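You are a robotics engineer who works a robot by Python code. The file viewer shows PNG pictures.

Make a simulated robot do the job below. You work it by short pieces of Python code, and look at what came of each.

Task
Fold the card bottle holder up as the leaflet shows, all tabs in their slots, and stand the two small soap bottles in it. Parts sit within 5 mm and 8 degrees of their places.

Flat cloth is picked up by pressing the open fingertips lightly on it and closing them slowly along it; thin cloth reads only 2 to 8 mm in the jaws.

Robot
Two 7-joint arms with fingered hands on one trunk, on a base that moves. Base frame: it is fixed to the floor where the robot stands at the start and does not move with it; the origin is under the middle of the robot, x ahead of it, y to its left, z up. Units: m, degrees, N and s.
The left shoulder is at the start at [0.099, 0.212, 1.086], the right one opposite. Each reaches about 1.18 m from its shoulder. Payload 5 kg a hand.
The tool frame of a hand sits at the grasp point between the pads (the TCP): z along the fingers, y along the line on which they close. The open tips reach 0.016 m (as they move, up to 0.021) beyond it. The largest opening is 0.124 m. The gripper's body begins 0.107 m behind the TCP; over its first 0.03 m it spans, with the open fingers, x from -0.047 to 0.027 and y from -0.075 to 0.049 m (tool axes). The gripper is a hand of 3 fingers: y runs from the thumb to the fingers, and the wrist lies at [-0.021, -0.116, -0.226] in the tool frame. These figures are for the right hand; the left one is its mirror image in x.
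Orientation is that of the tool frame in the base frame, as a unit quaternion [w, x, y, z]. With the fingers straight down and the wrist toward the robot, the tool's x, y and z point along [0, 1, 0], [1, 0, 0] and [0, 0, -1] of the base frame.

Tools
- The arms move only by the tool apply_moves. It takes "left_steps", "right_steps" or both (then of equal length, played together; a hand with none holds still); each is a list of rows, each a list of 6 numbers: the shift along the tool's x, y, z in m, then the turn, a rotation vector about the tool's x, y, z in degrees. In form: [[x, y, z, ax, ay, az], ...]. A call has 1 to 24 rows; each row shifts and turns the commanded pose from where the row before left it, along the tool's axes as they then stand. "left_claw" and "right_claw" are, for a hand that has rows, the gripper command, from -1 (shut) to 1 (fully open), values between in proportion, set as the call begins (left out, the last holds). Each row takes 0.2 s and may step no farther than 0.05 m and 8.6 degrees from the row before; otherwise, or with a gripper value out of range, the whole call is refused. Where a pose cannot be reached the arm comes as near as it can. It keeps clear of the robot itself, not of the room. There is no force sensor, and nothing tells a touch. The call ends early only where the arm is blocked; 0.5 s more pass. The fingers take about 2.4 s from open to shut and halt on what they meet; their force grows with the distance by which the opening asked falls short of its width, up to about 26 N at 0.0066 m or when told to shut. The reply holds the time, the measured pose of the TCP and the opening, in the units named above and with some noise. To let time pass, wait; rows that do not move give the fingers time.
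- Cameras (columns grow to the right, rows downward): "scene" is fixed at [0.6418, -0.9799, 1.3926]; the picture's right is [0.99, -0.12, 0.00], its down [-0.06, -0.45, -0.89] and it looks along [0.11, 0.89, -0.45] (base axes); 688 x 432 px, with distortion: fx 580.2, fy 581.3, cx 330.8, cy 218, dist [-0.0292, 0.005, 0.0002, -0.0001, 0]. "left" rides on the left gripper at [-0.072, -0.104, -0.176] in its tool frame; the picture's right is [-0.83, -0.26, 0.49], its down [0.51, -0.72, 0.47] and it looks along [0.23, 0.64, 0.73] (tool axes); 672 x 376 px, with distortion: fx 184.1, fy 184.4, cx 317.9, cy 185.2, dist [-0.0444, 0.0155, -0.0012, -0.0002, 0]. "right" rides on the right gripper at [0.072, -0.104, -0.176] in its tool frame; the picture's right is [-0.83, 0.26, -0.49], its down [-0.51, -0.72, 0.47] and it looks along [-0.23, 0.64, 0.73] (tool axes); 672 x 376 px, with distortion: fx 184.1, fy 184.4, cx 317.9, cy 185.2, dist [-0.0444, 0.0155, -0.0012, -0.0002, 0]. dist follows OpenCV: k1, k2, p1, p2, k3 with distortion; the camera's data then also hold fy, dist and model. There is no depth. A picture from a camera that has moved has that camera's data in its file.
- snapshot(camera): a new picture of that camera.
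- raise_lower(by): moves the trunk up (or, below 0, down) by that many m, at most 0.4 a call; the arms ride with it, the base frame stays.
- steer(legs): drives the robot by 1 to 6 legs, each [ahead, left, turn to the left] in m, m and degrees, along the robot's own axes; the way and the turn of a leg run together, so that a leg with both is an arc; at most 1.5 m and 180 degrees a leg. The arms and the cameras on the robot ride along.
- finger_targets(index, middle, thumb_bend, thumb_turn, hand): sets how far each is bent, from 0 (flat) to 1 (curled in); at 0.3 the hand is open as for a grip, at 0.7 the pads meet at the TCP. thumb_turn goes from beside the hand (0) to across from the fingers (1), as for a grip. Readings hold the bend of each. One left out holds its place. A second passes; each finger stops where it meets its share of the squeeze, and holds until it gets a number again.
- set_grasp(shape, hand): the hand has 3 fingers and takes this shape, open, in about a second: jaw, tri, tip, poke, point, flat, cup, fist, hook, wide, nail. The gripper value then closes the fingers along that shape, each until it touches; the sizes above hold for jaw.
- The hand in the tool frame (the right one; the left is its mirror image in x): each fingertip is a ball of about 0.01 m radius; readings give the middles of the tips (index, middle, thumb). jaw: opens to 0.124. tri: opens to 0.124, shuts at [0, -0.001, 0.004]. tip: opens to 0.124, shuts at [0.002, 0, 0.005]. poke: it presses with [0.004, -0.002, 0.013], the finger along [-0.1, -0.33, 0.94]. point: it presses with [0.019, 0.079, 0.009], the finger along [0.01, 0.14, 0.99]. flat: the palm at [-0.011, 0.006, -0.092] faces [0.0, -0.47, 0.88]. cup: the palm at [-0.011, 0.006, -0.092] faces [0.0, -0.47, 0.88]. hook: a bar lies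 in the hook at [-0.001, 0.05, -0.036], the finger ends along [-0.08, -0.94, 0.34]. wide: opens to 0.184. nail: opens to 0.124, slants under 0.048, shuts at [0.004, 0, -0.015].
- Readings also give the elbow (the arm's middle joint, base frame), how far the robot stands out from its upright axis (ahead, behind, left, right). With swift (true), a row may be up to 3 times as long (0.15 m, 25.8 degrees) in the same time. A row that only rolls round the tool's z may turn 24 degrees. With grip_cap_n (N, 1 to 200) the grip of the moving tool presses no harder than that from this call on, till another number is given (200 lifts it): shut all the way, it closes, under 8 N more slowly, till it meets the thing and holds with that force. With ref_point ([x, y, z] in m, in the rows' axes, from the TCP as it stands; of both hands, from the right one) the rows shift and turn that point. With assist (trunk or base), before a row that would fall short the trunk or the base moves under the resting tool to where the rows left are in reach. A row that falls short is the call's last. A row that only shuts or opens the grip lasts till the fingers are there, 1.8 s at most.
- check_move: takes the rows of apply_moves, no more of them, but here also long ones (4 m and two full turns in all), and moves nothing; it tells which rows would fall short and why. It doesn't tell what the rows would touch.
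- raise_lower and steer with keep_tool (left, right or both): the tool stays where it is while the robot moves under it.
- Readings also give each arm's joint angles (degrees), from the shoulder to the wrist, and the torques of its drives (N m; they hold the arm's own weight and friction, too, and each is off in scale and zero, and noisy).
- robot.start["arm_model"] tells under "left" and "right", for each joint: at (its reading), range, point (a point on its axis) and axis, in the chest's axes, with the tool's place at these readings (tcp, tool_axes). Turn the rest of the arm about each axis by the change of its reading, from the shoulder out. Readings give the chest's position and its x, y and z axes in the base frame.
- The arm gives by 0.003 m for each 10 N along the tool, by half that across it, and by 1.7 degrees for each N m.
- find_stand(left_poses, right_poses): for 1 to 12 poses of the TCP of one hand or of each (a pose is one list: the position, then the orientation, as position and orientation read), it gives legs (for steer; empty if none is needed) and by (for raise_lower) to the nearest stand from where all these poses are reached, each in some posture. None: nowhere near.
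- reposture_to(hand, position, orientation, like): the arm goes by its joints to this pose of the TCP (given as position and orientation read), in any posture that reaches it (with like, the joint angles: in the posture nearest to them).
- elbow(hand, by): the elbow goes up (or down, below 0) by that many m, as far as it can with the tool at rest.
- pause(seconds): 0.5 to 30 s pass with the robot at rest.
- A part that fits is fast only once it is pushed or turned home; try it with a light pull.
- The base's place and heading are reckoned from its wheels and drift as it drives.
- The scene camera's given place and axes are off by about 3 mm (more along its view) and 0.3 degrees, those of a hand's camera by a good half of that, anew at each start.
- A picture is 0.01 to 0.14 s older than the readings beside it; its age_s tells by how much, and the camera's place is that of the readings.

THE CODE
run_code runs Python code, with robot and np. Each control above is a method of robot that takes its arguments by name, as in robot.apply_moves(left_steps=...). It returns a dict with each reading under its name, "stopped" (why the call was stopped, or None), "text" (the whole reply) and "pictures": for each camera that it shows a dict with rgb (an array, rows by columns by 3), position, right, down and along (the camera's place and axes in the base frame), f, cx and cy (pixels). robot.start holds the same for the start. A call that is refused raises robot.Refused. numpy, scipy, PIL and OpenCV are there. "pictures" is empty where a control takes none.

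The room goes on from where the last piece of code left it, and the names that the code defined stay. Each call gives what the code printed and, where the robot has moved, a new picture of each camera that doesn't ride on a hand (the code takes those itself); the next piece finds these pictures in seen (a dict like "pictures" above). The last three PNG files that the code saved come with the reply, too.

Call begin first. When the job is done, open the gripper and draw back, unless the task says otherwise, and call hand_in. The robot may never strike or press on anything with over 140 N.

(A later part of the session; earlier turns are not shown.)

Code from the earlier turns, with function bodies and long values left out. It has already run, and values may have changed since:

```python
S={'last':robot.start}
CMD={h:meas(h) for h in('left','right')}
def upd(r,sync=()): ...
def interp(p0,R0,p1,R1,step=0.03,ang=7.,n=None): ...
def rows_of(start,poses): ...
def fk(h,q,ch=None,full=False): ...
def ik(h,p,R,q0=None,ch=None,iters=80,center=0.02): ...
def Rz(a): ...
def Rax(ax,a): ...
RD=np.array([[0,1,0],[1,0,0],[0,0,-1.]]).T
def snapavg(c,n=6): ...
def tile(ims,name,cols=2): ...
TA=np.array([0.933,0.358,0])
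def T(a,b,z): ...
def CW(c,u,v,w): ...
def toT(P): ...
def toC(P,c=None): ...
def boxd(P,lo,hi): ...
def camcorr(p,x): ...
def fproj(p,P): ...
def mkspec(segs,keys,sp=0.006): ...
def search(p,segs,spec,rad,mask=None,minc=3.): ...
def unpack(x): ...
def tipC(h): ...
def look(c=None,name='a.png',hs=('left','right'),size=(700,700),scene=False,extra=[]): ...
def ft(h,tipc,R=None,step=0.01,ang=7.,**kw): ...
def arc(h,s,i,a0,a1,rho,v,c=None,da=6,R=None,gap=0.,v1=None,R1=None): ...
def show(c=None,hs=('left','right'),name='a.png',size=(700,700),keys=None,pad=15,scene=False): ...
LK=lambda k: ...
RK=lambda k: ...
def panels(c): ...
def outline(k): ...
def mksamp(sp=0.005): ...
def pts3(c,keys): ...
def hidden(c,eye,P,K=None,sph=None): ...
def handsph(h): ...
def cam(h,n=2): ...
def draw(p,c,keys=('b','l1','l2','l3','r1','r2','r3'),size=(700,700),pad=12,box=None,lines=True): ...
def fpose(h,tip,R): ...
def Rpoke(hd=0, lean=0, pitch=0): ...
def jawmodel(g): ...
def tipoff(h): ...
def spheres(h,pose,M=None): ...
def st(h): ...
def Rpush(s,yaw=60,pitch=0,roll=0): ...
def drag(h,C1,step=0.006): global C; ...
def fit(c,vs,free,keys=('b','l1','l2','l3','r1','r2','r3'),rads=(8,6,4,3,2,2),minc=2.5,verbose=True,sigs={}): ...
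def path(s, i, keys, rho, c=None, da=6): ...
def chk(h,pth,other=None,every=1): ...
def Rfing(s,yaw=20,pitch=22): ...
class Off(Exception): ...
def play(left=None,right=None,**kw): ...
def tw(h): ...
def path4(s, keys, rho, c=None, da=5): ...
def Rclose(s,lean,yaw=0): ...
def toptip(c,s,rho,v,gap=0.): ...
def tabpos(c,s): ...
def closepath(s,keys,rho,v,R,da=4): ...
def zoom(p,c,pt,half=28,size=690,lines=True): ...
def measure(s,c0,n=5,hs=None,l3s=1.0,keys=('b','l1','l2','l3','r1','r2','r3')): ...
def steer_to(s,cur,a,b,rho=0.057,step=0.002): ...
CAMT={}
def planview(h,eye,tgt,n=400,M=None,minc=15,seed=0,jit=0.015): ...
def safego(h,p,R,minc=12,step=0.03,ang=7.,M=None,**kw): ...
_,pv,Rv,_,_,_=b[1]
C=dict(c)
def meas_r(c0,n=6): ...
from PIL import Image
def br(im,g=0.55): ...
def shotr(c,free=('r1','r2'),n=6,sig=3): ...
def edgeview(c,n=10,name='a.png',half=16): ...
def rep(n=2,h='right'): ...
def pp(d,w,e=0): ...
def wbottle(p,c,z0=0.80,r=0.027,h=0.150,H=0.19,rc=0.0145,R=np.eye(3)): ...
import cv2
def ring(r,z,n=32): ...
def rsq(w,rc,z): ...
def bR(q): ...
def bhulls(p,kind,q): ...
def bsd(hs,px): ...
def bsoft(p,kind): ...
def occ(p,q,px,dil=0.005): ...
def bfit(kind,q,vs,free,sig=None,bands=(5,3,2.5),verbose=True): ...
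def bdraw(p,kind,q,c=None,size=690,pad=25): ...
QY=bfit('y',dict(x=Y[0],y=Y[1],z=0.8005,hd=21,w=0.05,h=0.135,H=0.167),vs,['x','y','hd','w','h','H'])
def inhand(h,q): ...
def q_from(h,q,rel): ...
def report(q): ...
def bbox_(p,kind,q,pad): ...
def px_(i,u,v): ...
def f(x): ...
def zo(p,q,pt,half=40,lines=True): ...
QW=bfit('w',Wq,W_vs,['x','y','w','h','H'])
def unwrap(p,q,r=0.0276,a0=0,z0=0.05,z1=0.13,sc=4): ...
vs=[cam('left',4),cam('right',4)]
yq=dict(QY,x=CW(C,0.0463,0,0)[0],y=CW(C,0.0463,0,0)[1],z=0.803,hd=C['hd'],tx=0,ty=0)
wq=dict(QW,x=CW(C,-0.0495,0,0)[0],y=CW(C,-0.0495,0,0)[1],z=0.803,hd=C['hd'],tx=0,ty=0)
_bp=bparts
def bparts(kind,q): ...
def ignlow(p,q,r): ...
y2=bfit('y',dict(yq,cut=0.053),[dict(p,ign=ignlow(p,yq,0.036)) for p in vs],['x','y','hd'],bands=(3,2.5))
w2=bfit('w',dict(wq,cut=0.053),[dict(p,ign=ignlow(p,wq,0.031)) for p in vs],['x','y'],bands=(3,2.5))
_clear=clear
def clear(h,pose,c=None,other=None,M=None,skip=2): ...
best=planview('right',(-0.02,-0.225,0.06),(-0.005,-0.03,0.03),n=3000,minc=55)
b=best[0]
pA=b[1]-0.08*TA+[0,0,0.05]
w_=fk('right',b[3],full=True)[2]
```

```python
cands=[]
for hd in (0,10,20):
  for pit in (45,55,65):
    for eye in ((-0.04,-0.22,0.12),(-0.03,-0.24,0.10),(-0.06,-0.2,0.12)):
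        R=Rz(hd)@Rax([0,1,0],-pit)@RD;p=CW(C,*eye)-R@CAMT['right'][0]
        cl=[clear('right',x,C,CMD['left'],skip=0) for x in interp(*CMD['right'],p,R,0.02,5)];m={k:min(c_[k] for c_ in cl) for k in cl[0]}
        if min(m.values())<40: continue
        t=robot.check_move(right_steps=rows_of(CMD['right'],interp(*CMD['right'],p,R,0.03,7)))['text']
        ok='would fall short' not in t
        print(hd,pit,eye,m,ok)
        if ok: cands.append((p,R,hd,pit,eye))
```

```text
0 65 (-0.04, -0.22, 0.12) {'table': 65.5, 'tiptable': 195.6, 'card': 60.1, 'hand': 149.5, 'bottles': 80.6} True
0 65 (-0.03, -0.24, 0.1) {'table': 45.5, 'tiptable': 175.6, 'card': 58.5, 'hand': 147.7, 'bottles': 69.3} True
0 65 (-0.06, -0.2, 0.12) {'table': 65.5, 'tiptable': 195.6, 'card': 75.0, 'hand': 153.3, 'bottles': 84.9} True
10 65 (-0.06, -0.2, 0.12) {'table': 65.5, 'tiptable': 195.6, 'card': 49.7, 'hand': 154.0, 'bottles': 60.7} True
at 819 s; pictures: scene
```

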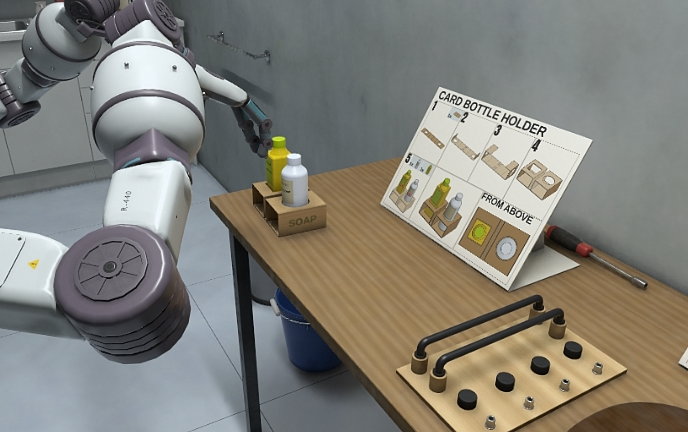

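```python
back=CMD['right']
p,R=cands[0][:2]
q_,e1,e2=ik('right',p,R,iters=80);print(q_.round(),[toT(x).round(2) for x in fk('right',q_,full=True)[2][3:]])
safego('right',p,R,minc=40,step=0.02,ang=5)
pf=cam('right',8)
c=fit(C,[pf],['x','y','z','hd'],sigs={'z':0.003});c=fit(c,[pf],['x','y','z','hd','l1','l2','l3','r1','r2','r3'],rads=(3,2,2),sigs={'z':0.002,'l1':3,'l2':3,'l3':3,'r1':3,'r2':3,'r3':3})
print(tabpos(c,1),tabpos(c,-1))
uv=fproj(pf,np.array([CW(c,u,v,w) for u in(-0.095,0.095) for v in(-0.06,0.03) for w in(0,0.17)]))
box=[int(max(0,uv[:,0].min()-8)),int(max(0,uv[:,1].min()-8)),int(uv[:,0].max()+8),int(uv[:,1].max()+8)]
br(draw(pf,c,box=box,size=(1200,1200),lines=0),0.7).save('a.png')
tile([br(draw(pf,c,lines=1),0.7),br(zoom(pf,c,(0,-0.04,0.01),half=30,lines=0),0.55)],'b.png')
```

```text
[103.  37. -83. 115. -32. -97.  87.] [array([-0.31, -0.7 ,  0.93]), array([-0.24, -0.57,  0.92]), array([-0.17, -0.28,  0.93]), array([-0.12, -0.3 ,  0.94])]
fit {'x': 0.6999, 'y': 0.2104, 'z': 0.8024, 'hd': '16.7±0.2'} n 164 med px 0.54 inl 0.62
fit {'x': 0.6992, 'y': 0.2102, 'z': 0.8033, 'hd': '16.1±0.2', 'l1': '93.2±0.5', 'l2': '87.6±0.6', 'l3': '92.2±0.7', 'r1': '88.0±0.5', 'r2': '92.6±0.6', 'r3': '86.7±0.6'} n 161 med px 0.43 inl 0.70
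[ 7.8478 -3.435 ] [ 7.3682 -3.0775]
at 822 s; pictures: scene, a.png, b.png
```

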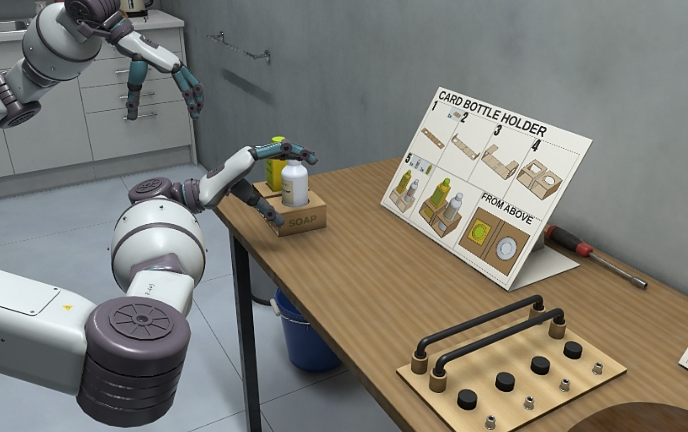

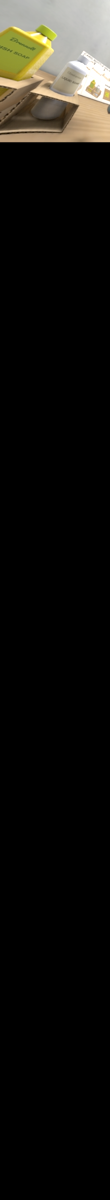

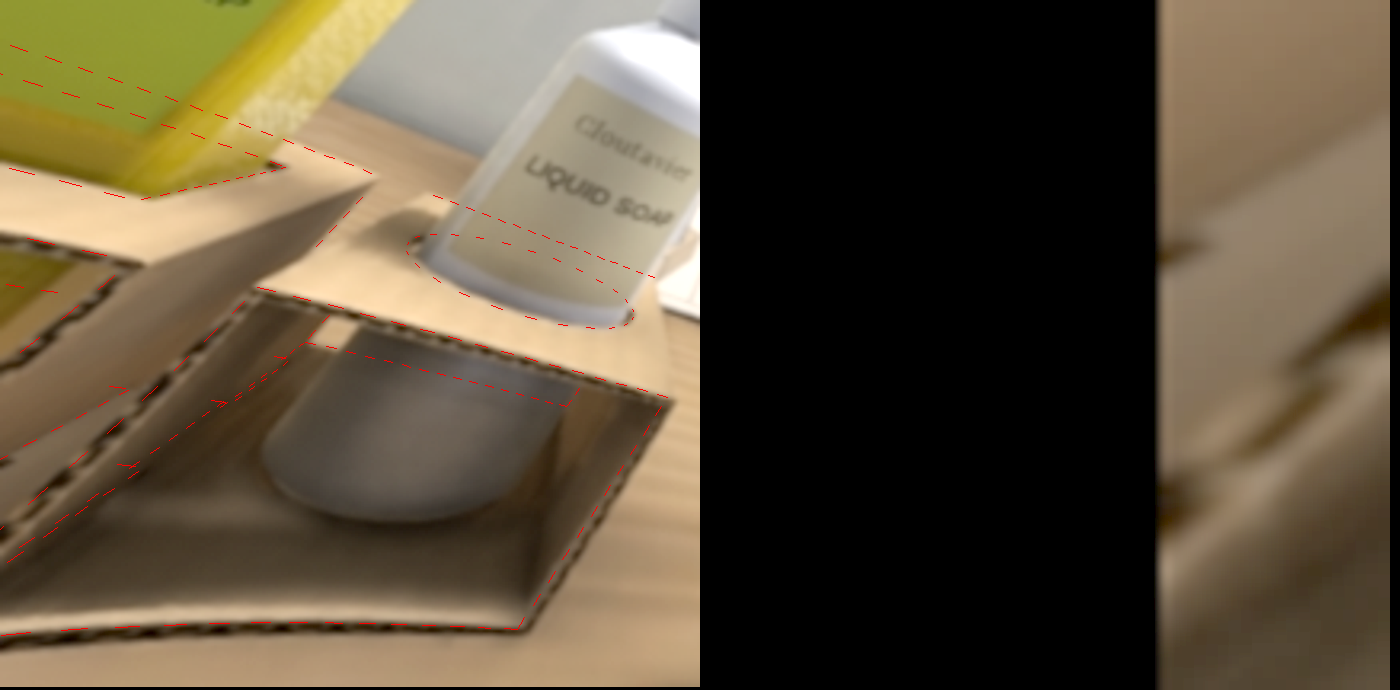

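```python
cands=[]
for hd in (10,17,24):
  for pit in (55,65):
    for eye in ((-0.06,-0.22,0.12),(-0.04,-0.26,0.12),(-0.07,-0.24,0.11),(-0.02,-0.29,0.12)):
        R=Rz(hd)@Rax([0,1,0],-pit)@RD;e=CW(C,*eye);p=e-R@CAMT['right'][0]
        cl=[clear('right',x,C,CMD['left'],skip=0) for x in interp(*CMD['right'],p,R,0.02,5)];m={k:min(c_[k] for c_ in cl) for k in cl[0]}
        if min(m.values())<40: continue
        d=(np.array([CW(C,0,-0.055,0),CW(C,0.088,-0.055,0)])-e)@(R@CAMT['right'][1]);uv=d[:,:2]/d[:,2:]
        ok='would fall short' not in robot.check_move(right_steps=rows_of(CMD['right'],interp(*CMD['right'],p,R,0.03,7)))['text']
        print(hd,pit,eye,min(m.values()),uv.round(2).tolist(),ok)
        if ok: cands.append((uv[1,0],p,R))
```

```text
10 65 (-0.06, -0.22, 0.12) 50.1 [[-1.81, 0.85], [-3.74, 0.55]] True
10 65 (-0.04, -0.26, 0.12) 47.6 [[-1.26, 0.68], [-2.26, 0.45]] True
10 65 (-0.07, -0.24, 0.11) 55.5 [[-1.64, 0.61], [-3.1, 0.28]] True
10 65 (-0.02, -0.29, 0.12) 44.9 [[-1.0, 0.62], [-1.7, 0.43]] True
17 65 (-0.07, -0.24, 0.11) 40.1 [[-1.34, 0.64], [-2.29, 0.34]] True
at 822 s; pictures: scene
```

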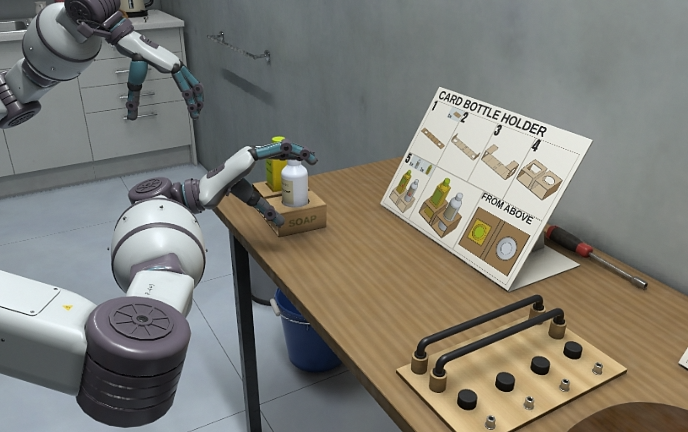

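```python
_,p,R=cands[3]
safego('right',p,R,minc=40,step=0.015,ang=4)
pf=cam('right',10)
c=fit(C,[pf],['x','y','z','hd'],sigs={'z':0.003});c=fit(c,[pf],['x','y','z','hd','l1','l2','l3','r1','r2','r3'],rads=(3,2,2),sigs={'z':0.002,'l1':3,'l2':3,'l3':3,'r1':3,'r2':3,'r3':3})
print(tabpos(c,1),tabpos(c,-1))
br(draw(pf,c,box=[0,90,300,376],size=(1200,1200),lines=0),0.7).save('a.png')
tile([br(draw(pf,c,lines=1),0.7),br(zoom(pf,c,(0,-0.04,0.01),half=30,lines=0),0.55)],'b.png')
```

```text
fit {'x': 0.6986, 'y': 0.2105, 'z': 0.8034, 'hd': '18.9±0.2'} n 307 med px 0.60 inl 0.58
fit {'x': 0.696, 'y': 0.2085, 'z': 0.8047, 'hd': '18.7±0.2', 'l1': '94.0±0.5', 'l2': '86.2±0.7', 'l3': '96.6±0.7', 'r1': '88.2±0.7', 'r2': '92.6±0.7', 'r3': '86.2±0.9'} n 301 med px 0.46 inl 0.64
[10.8322 -2.3181] [ 6.8688 -3.3685]
at 824 s; pictures: scene, a.png, b.png
```

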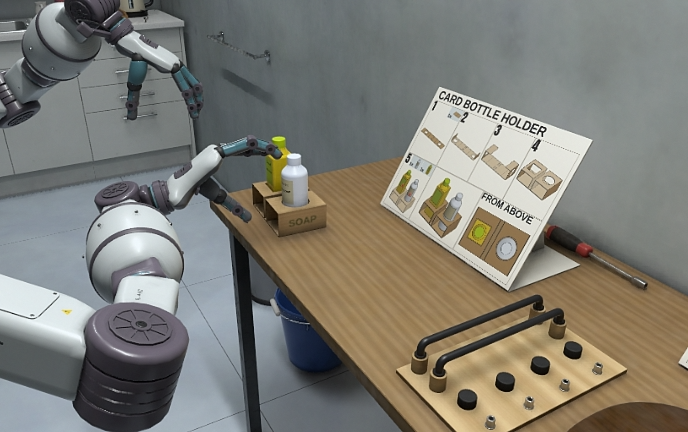

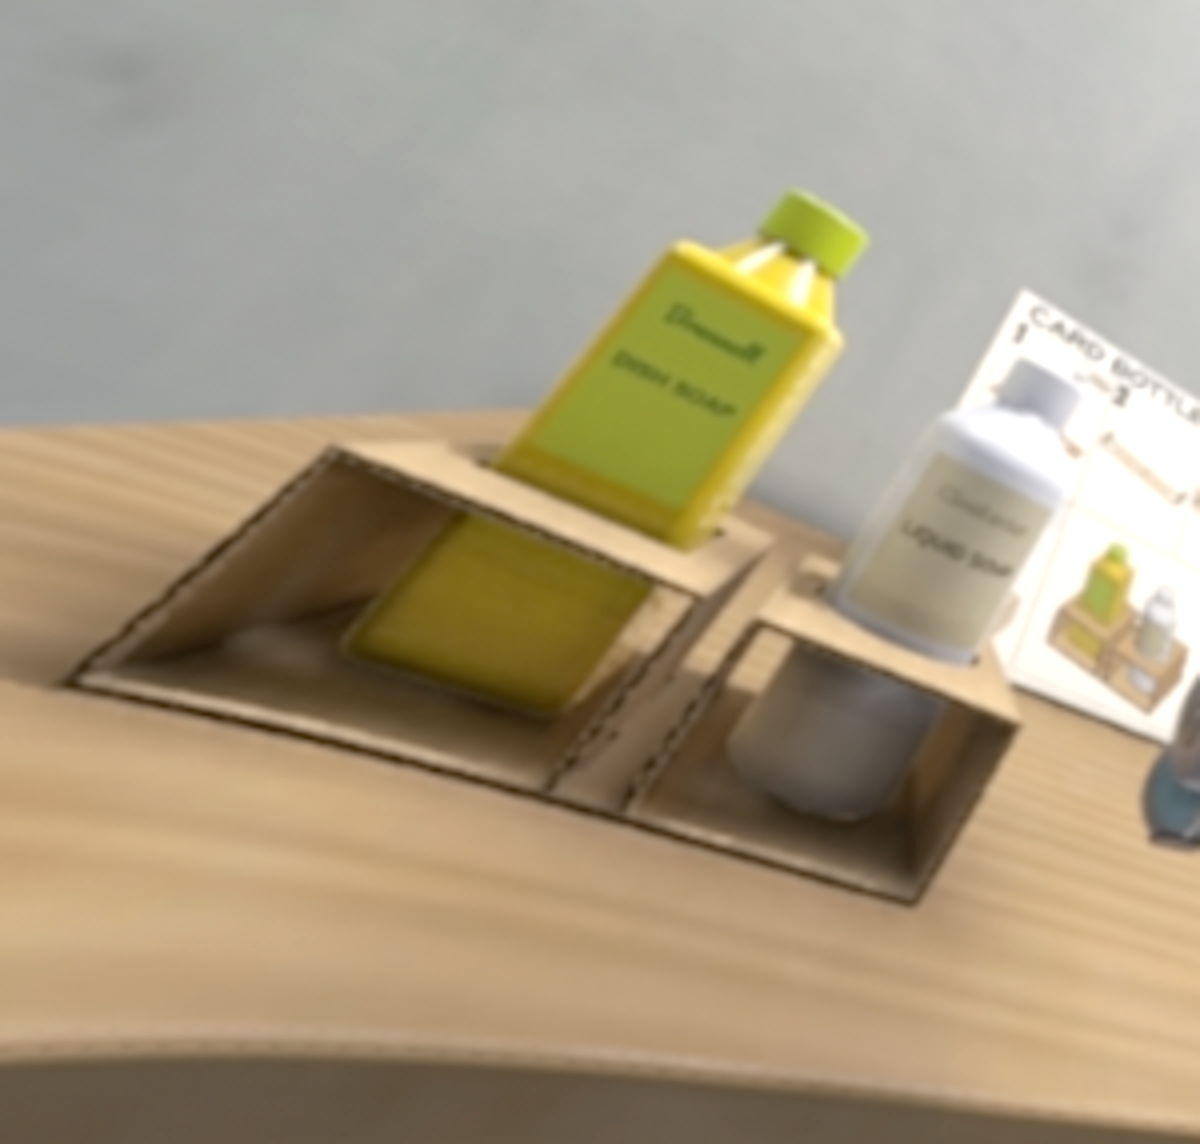

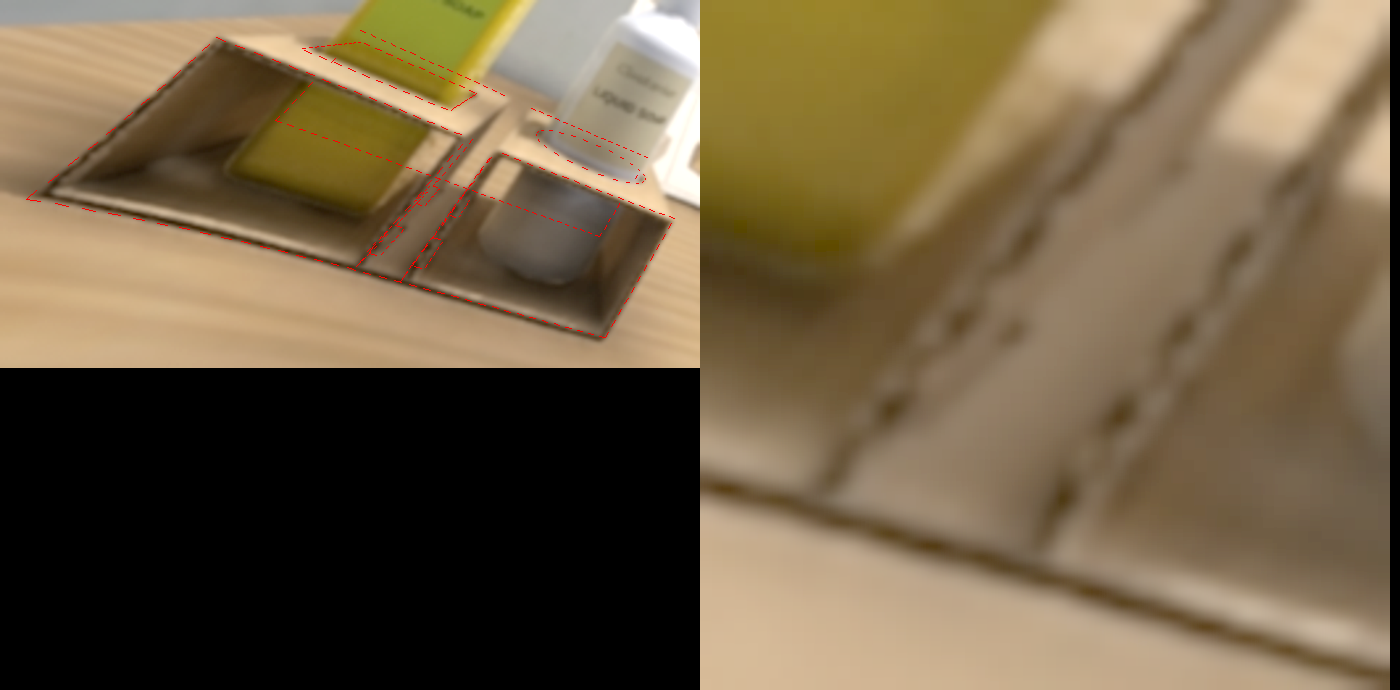

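```python
p,R=CMD['right']
safego('right',p-0.04*TA+[0,0,0.06],R,minc=35,step=0.02,ang=5)
safego('right',T(-0.12,-0.42,1.03),Rz(20)@Rax([0,1,0],-15)@RD,minc=40,step=0.025,ang=5)
upd(robot.pause(seconds=3))
print(clear('right',CMD['right'],skip=0),clear('left',CMD['left'],skip=0),S['last']['left_grip_width'],S['last']['right_grip_width'])
s=snapavg('scene',4);s0=robot.start['pictures']['scene']['rgb']
tile([Image.fromarray(s0),Image.fromarray(s['rgb']),Image.fromarray(cam('right',3)['rgb']),Image.fromarray(cam('left',3)['rgb'])],'a.png')
```

```text
{'table': 237.7, 'tiptable': 238.6, 'card': 248.9, 'bottles': 209.3} {'table': 213.4, 'tiptable': 215.1, 'card': 185.4, 'bottles': 132.8} 0.112 0.1221
at 831 s; pictures: scene, a.png
```

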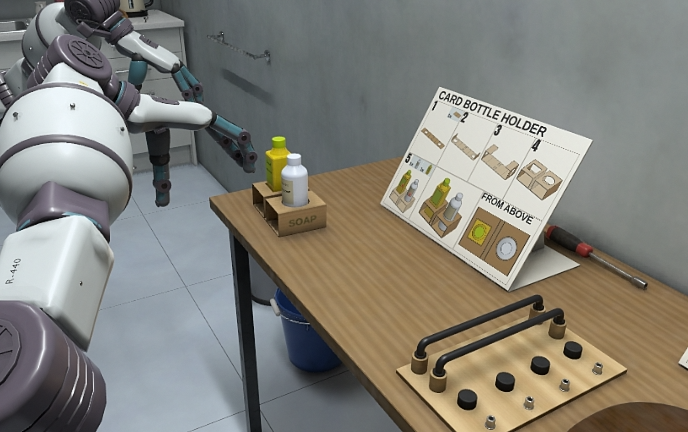

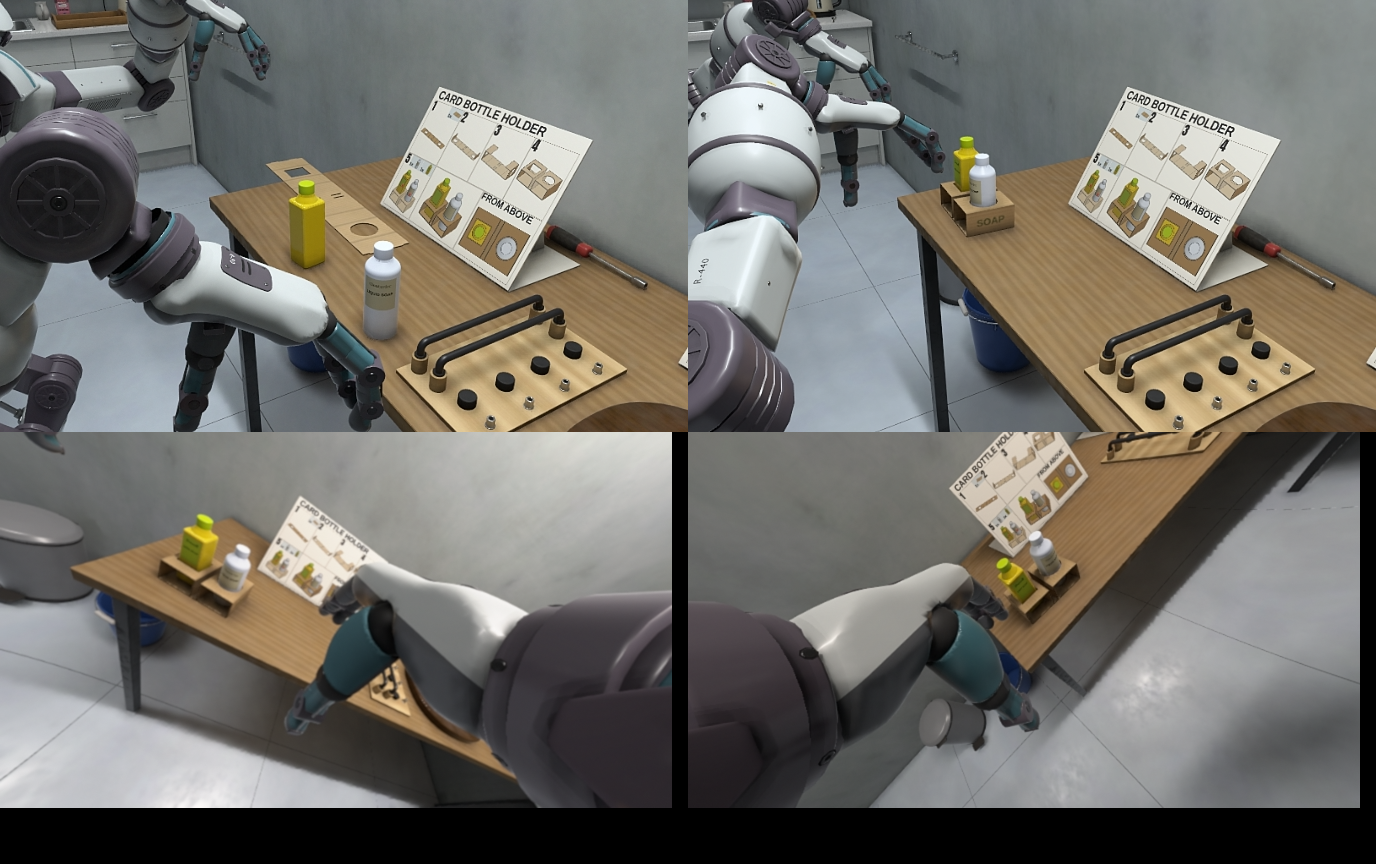

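Request:
hand_in()

```text
Handed in.
```

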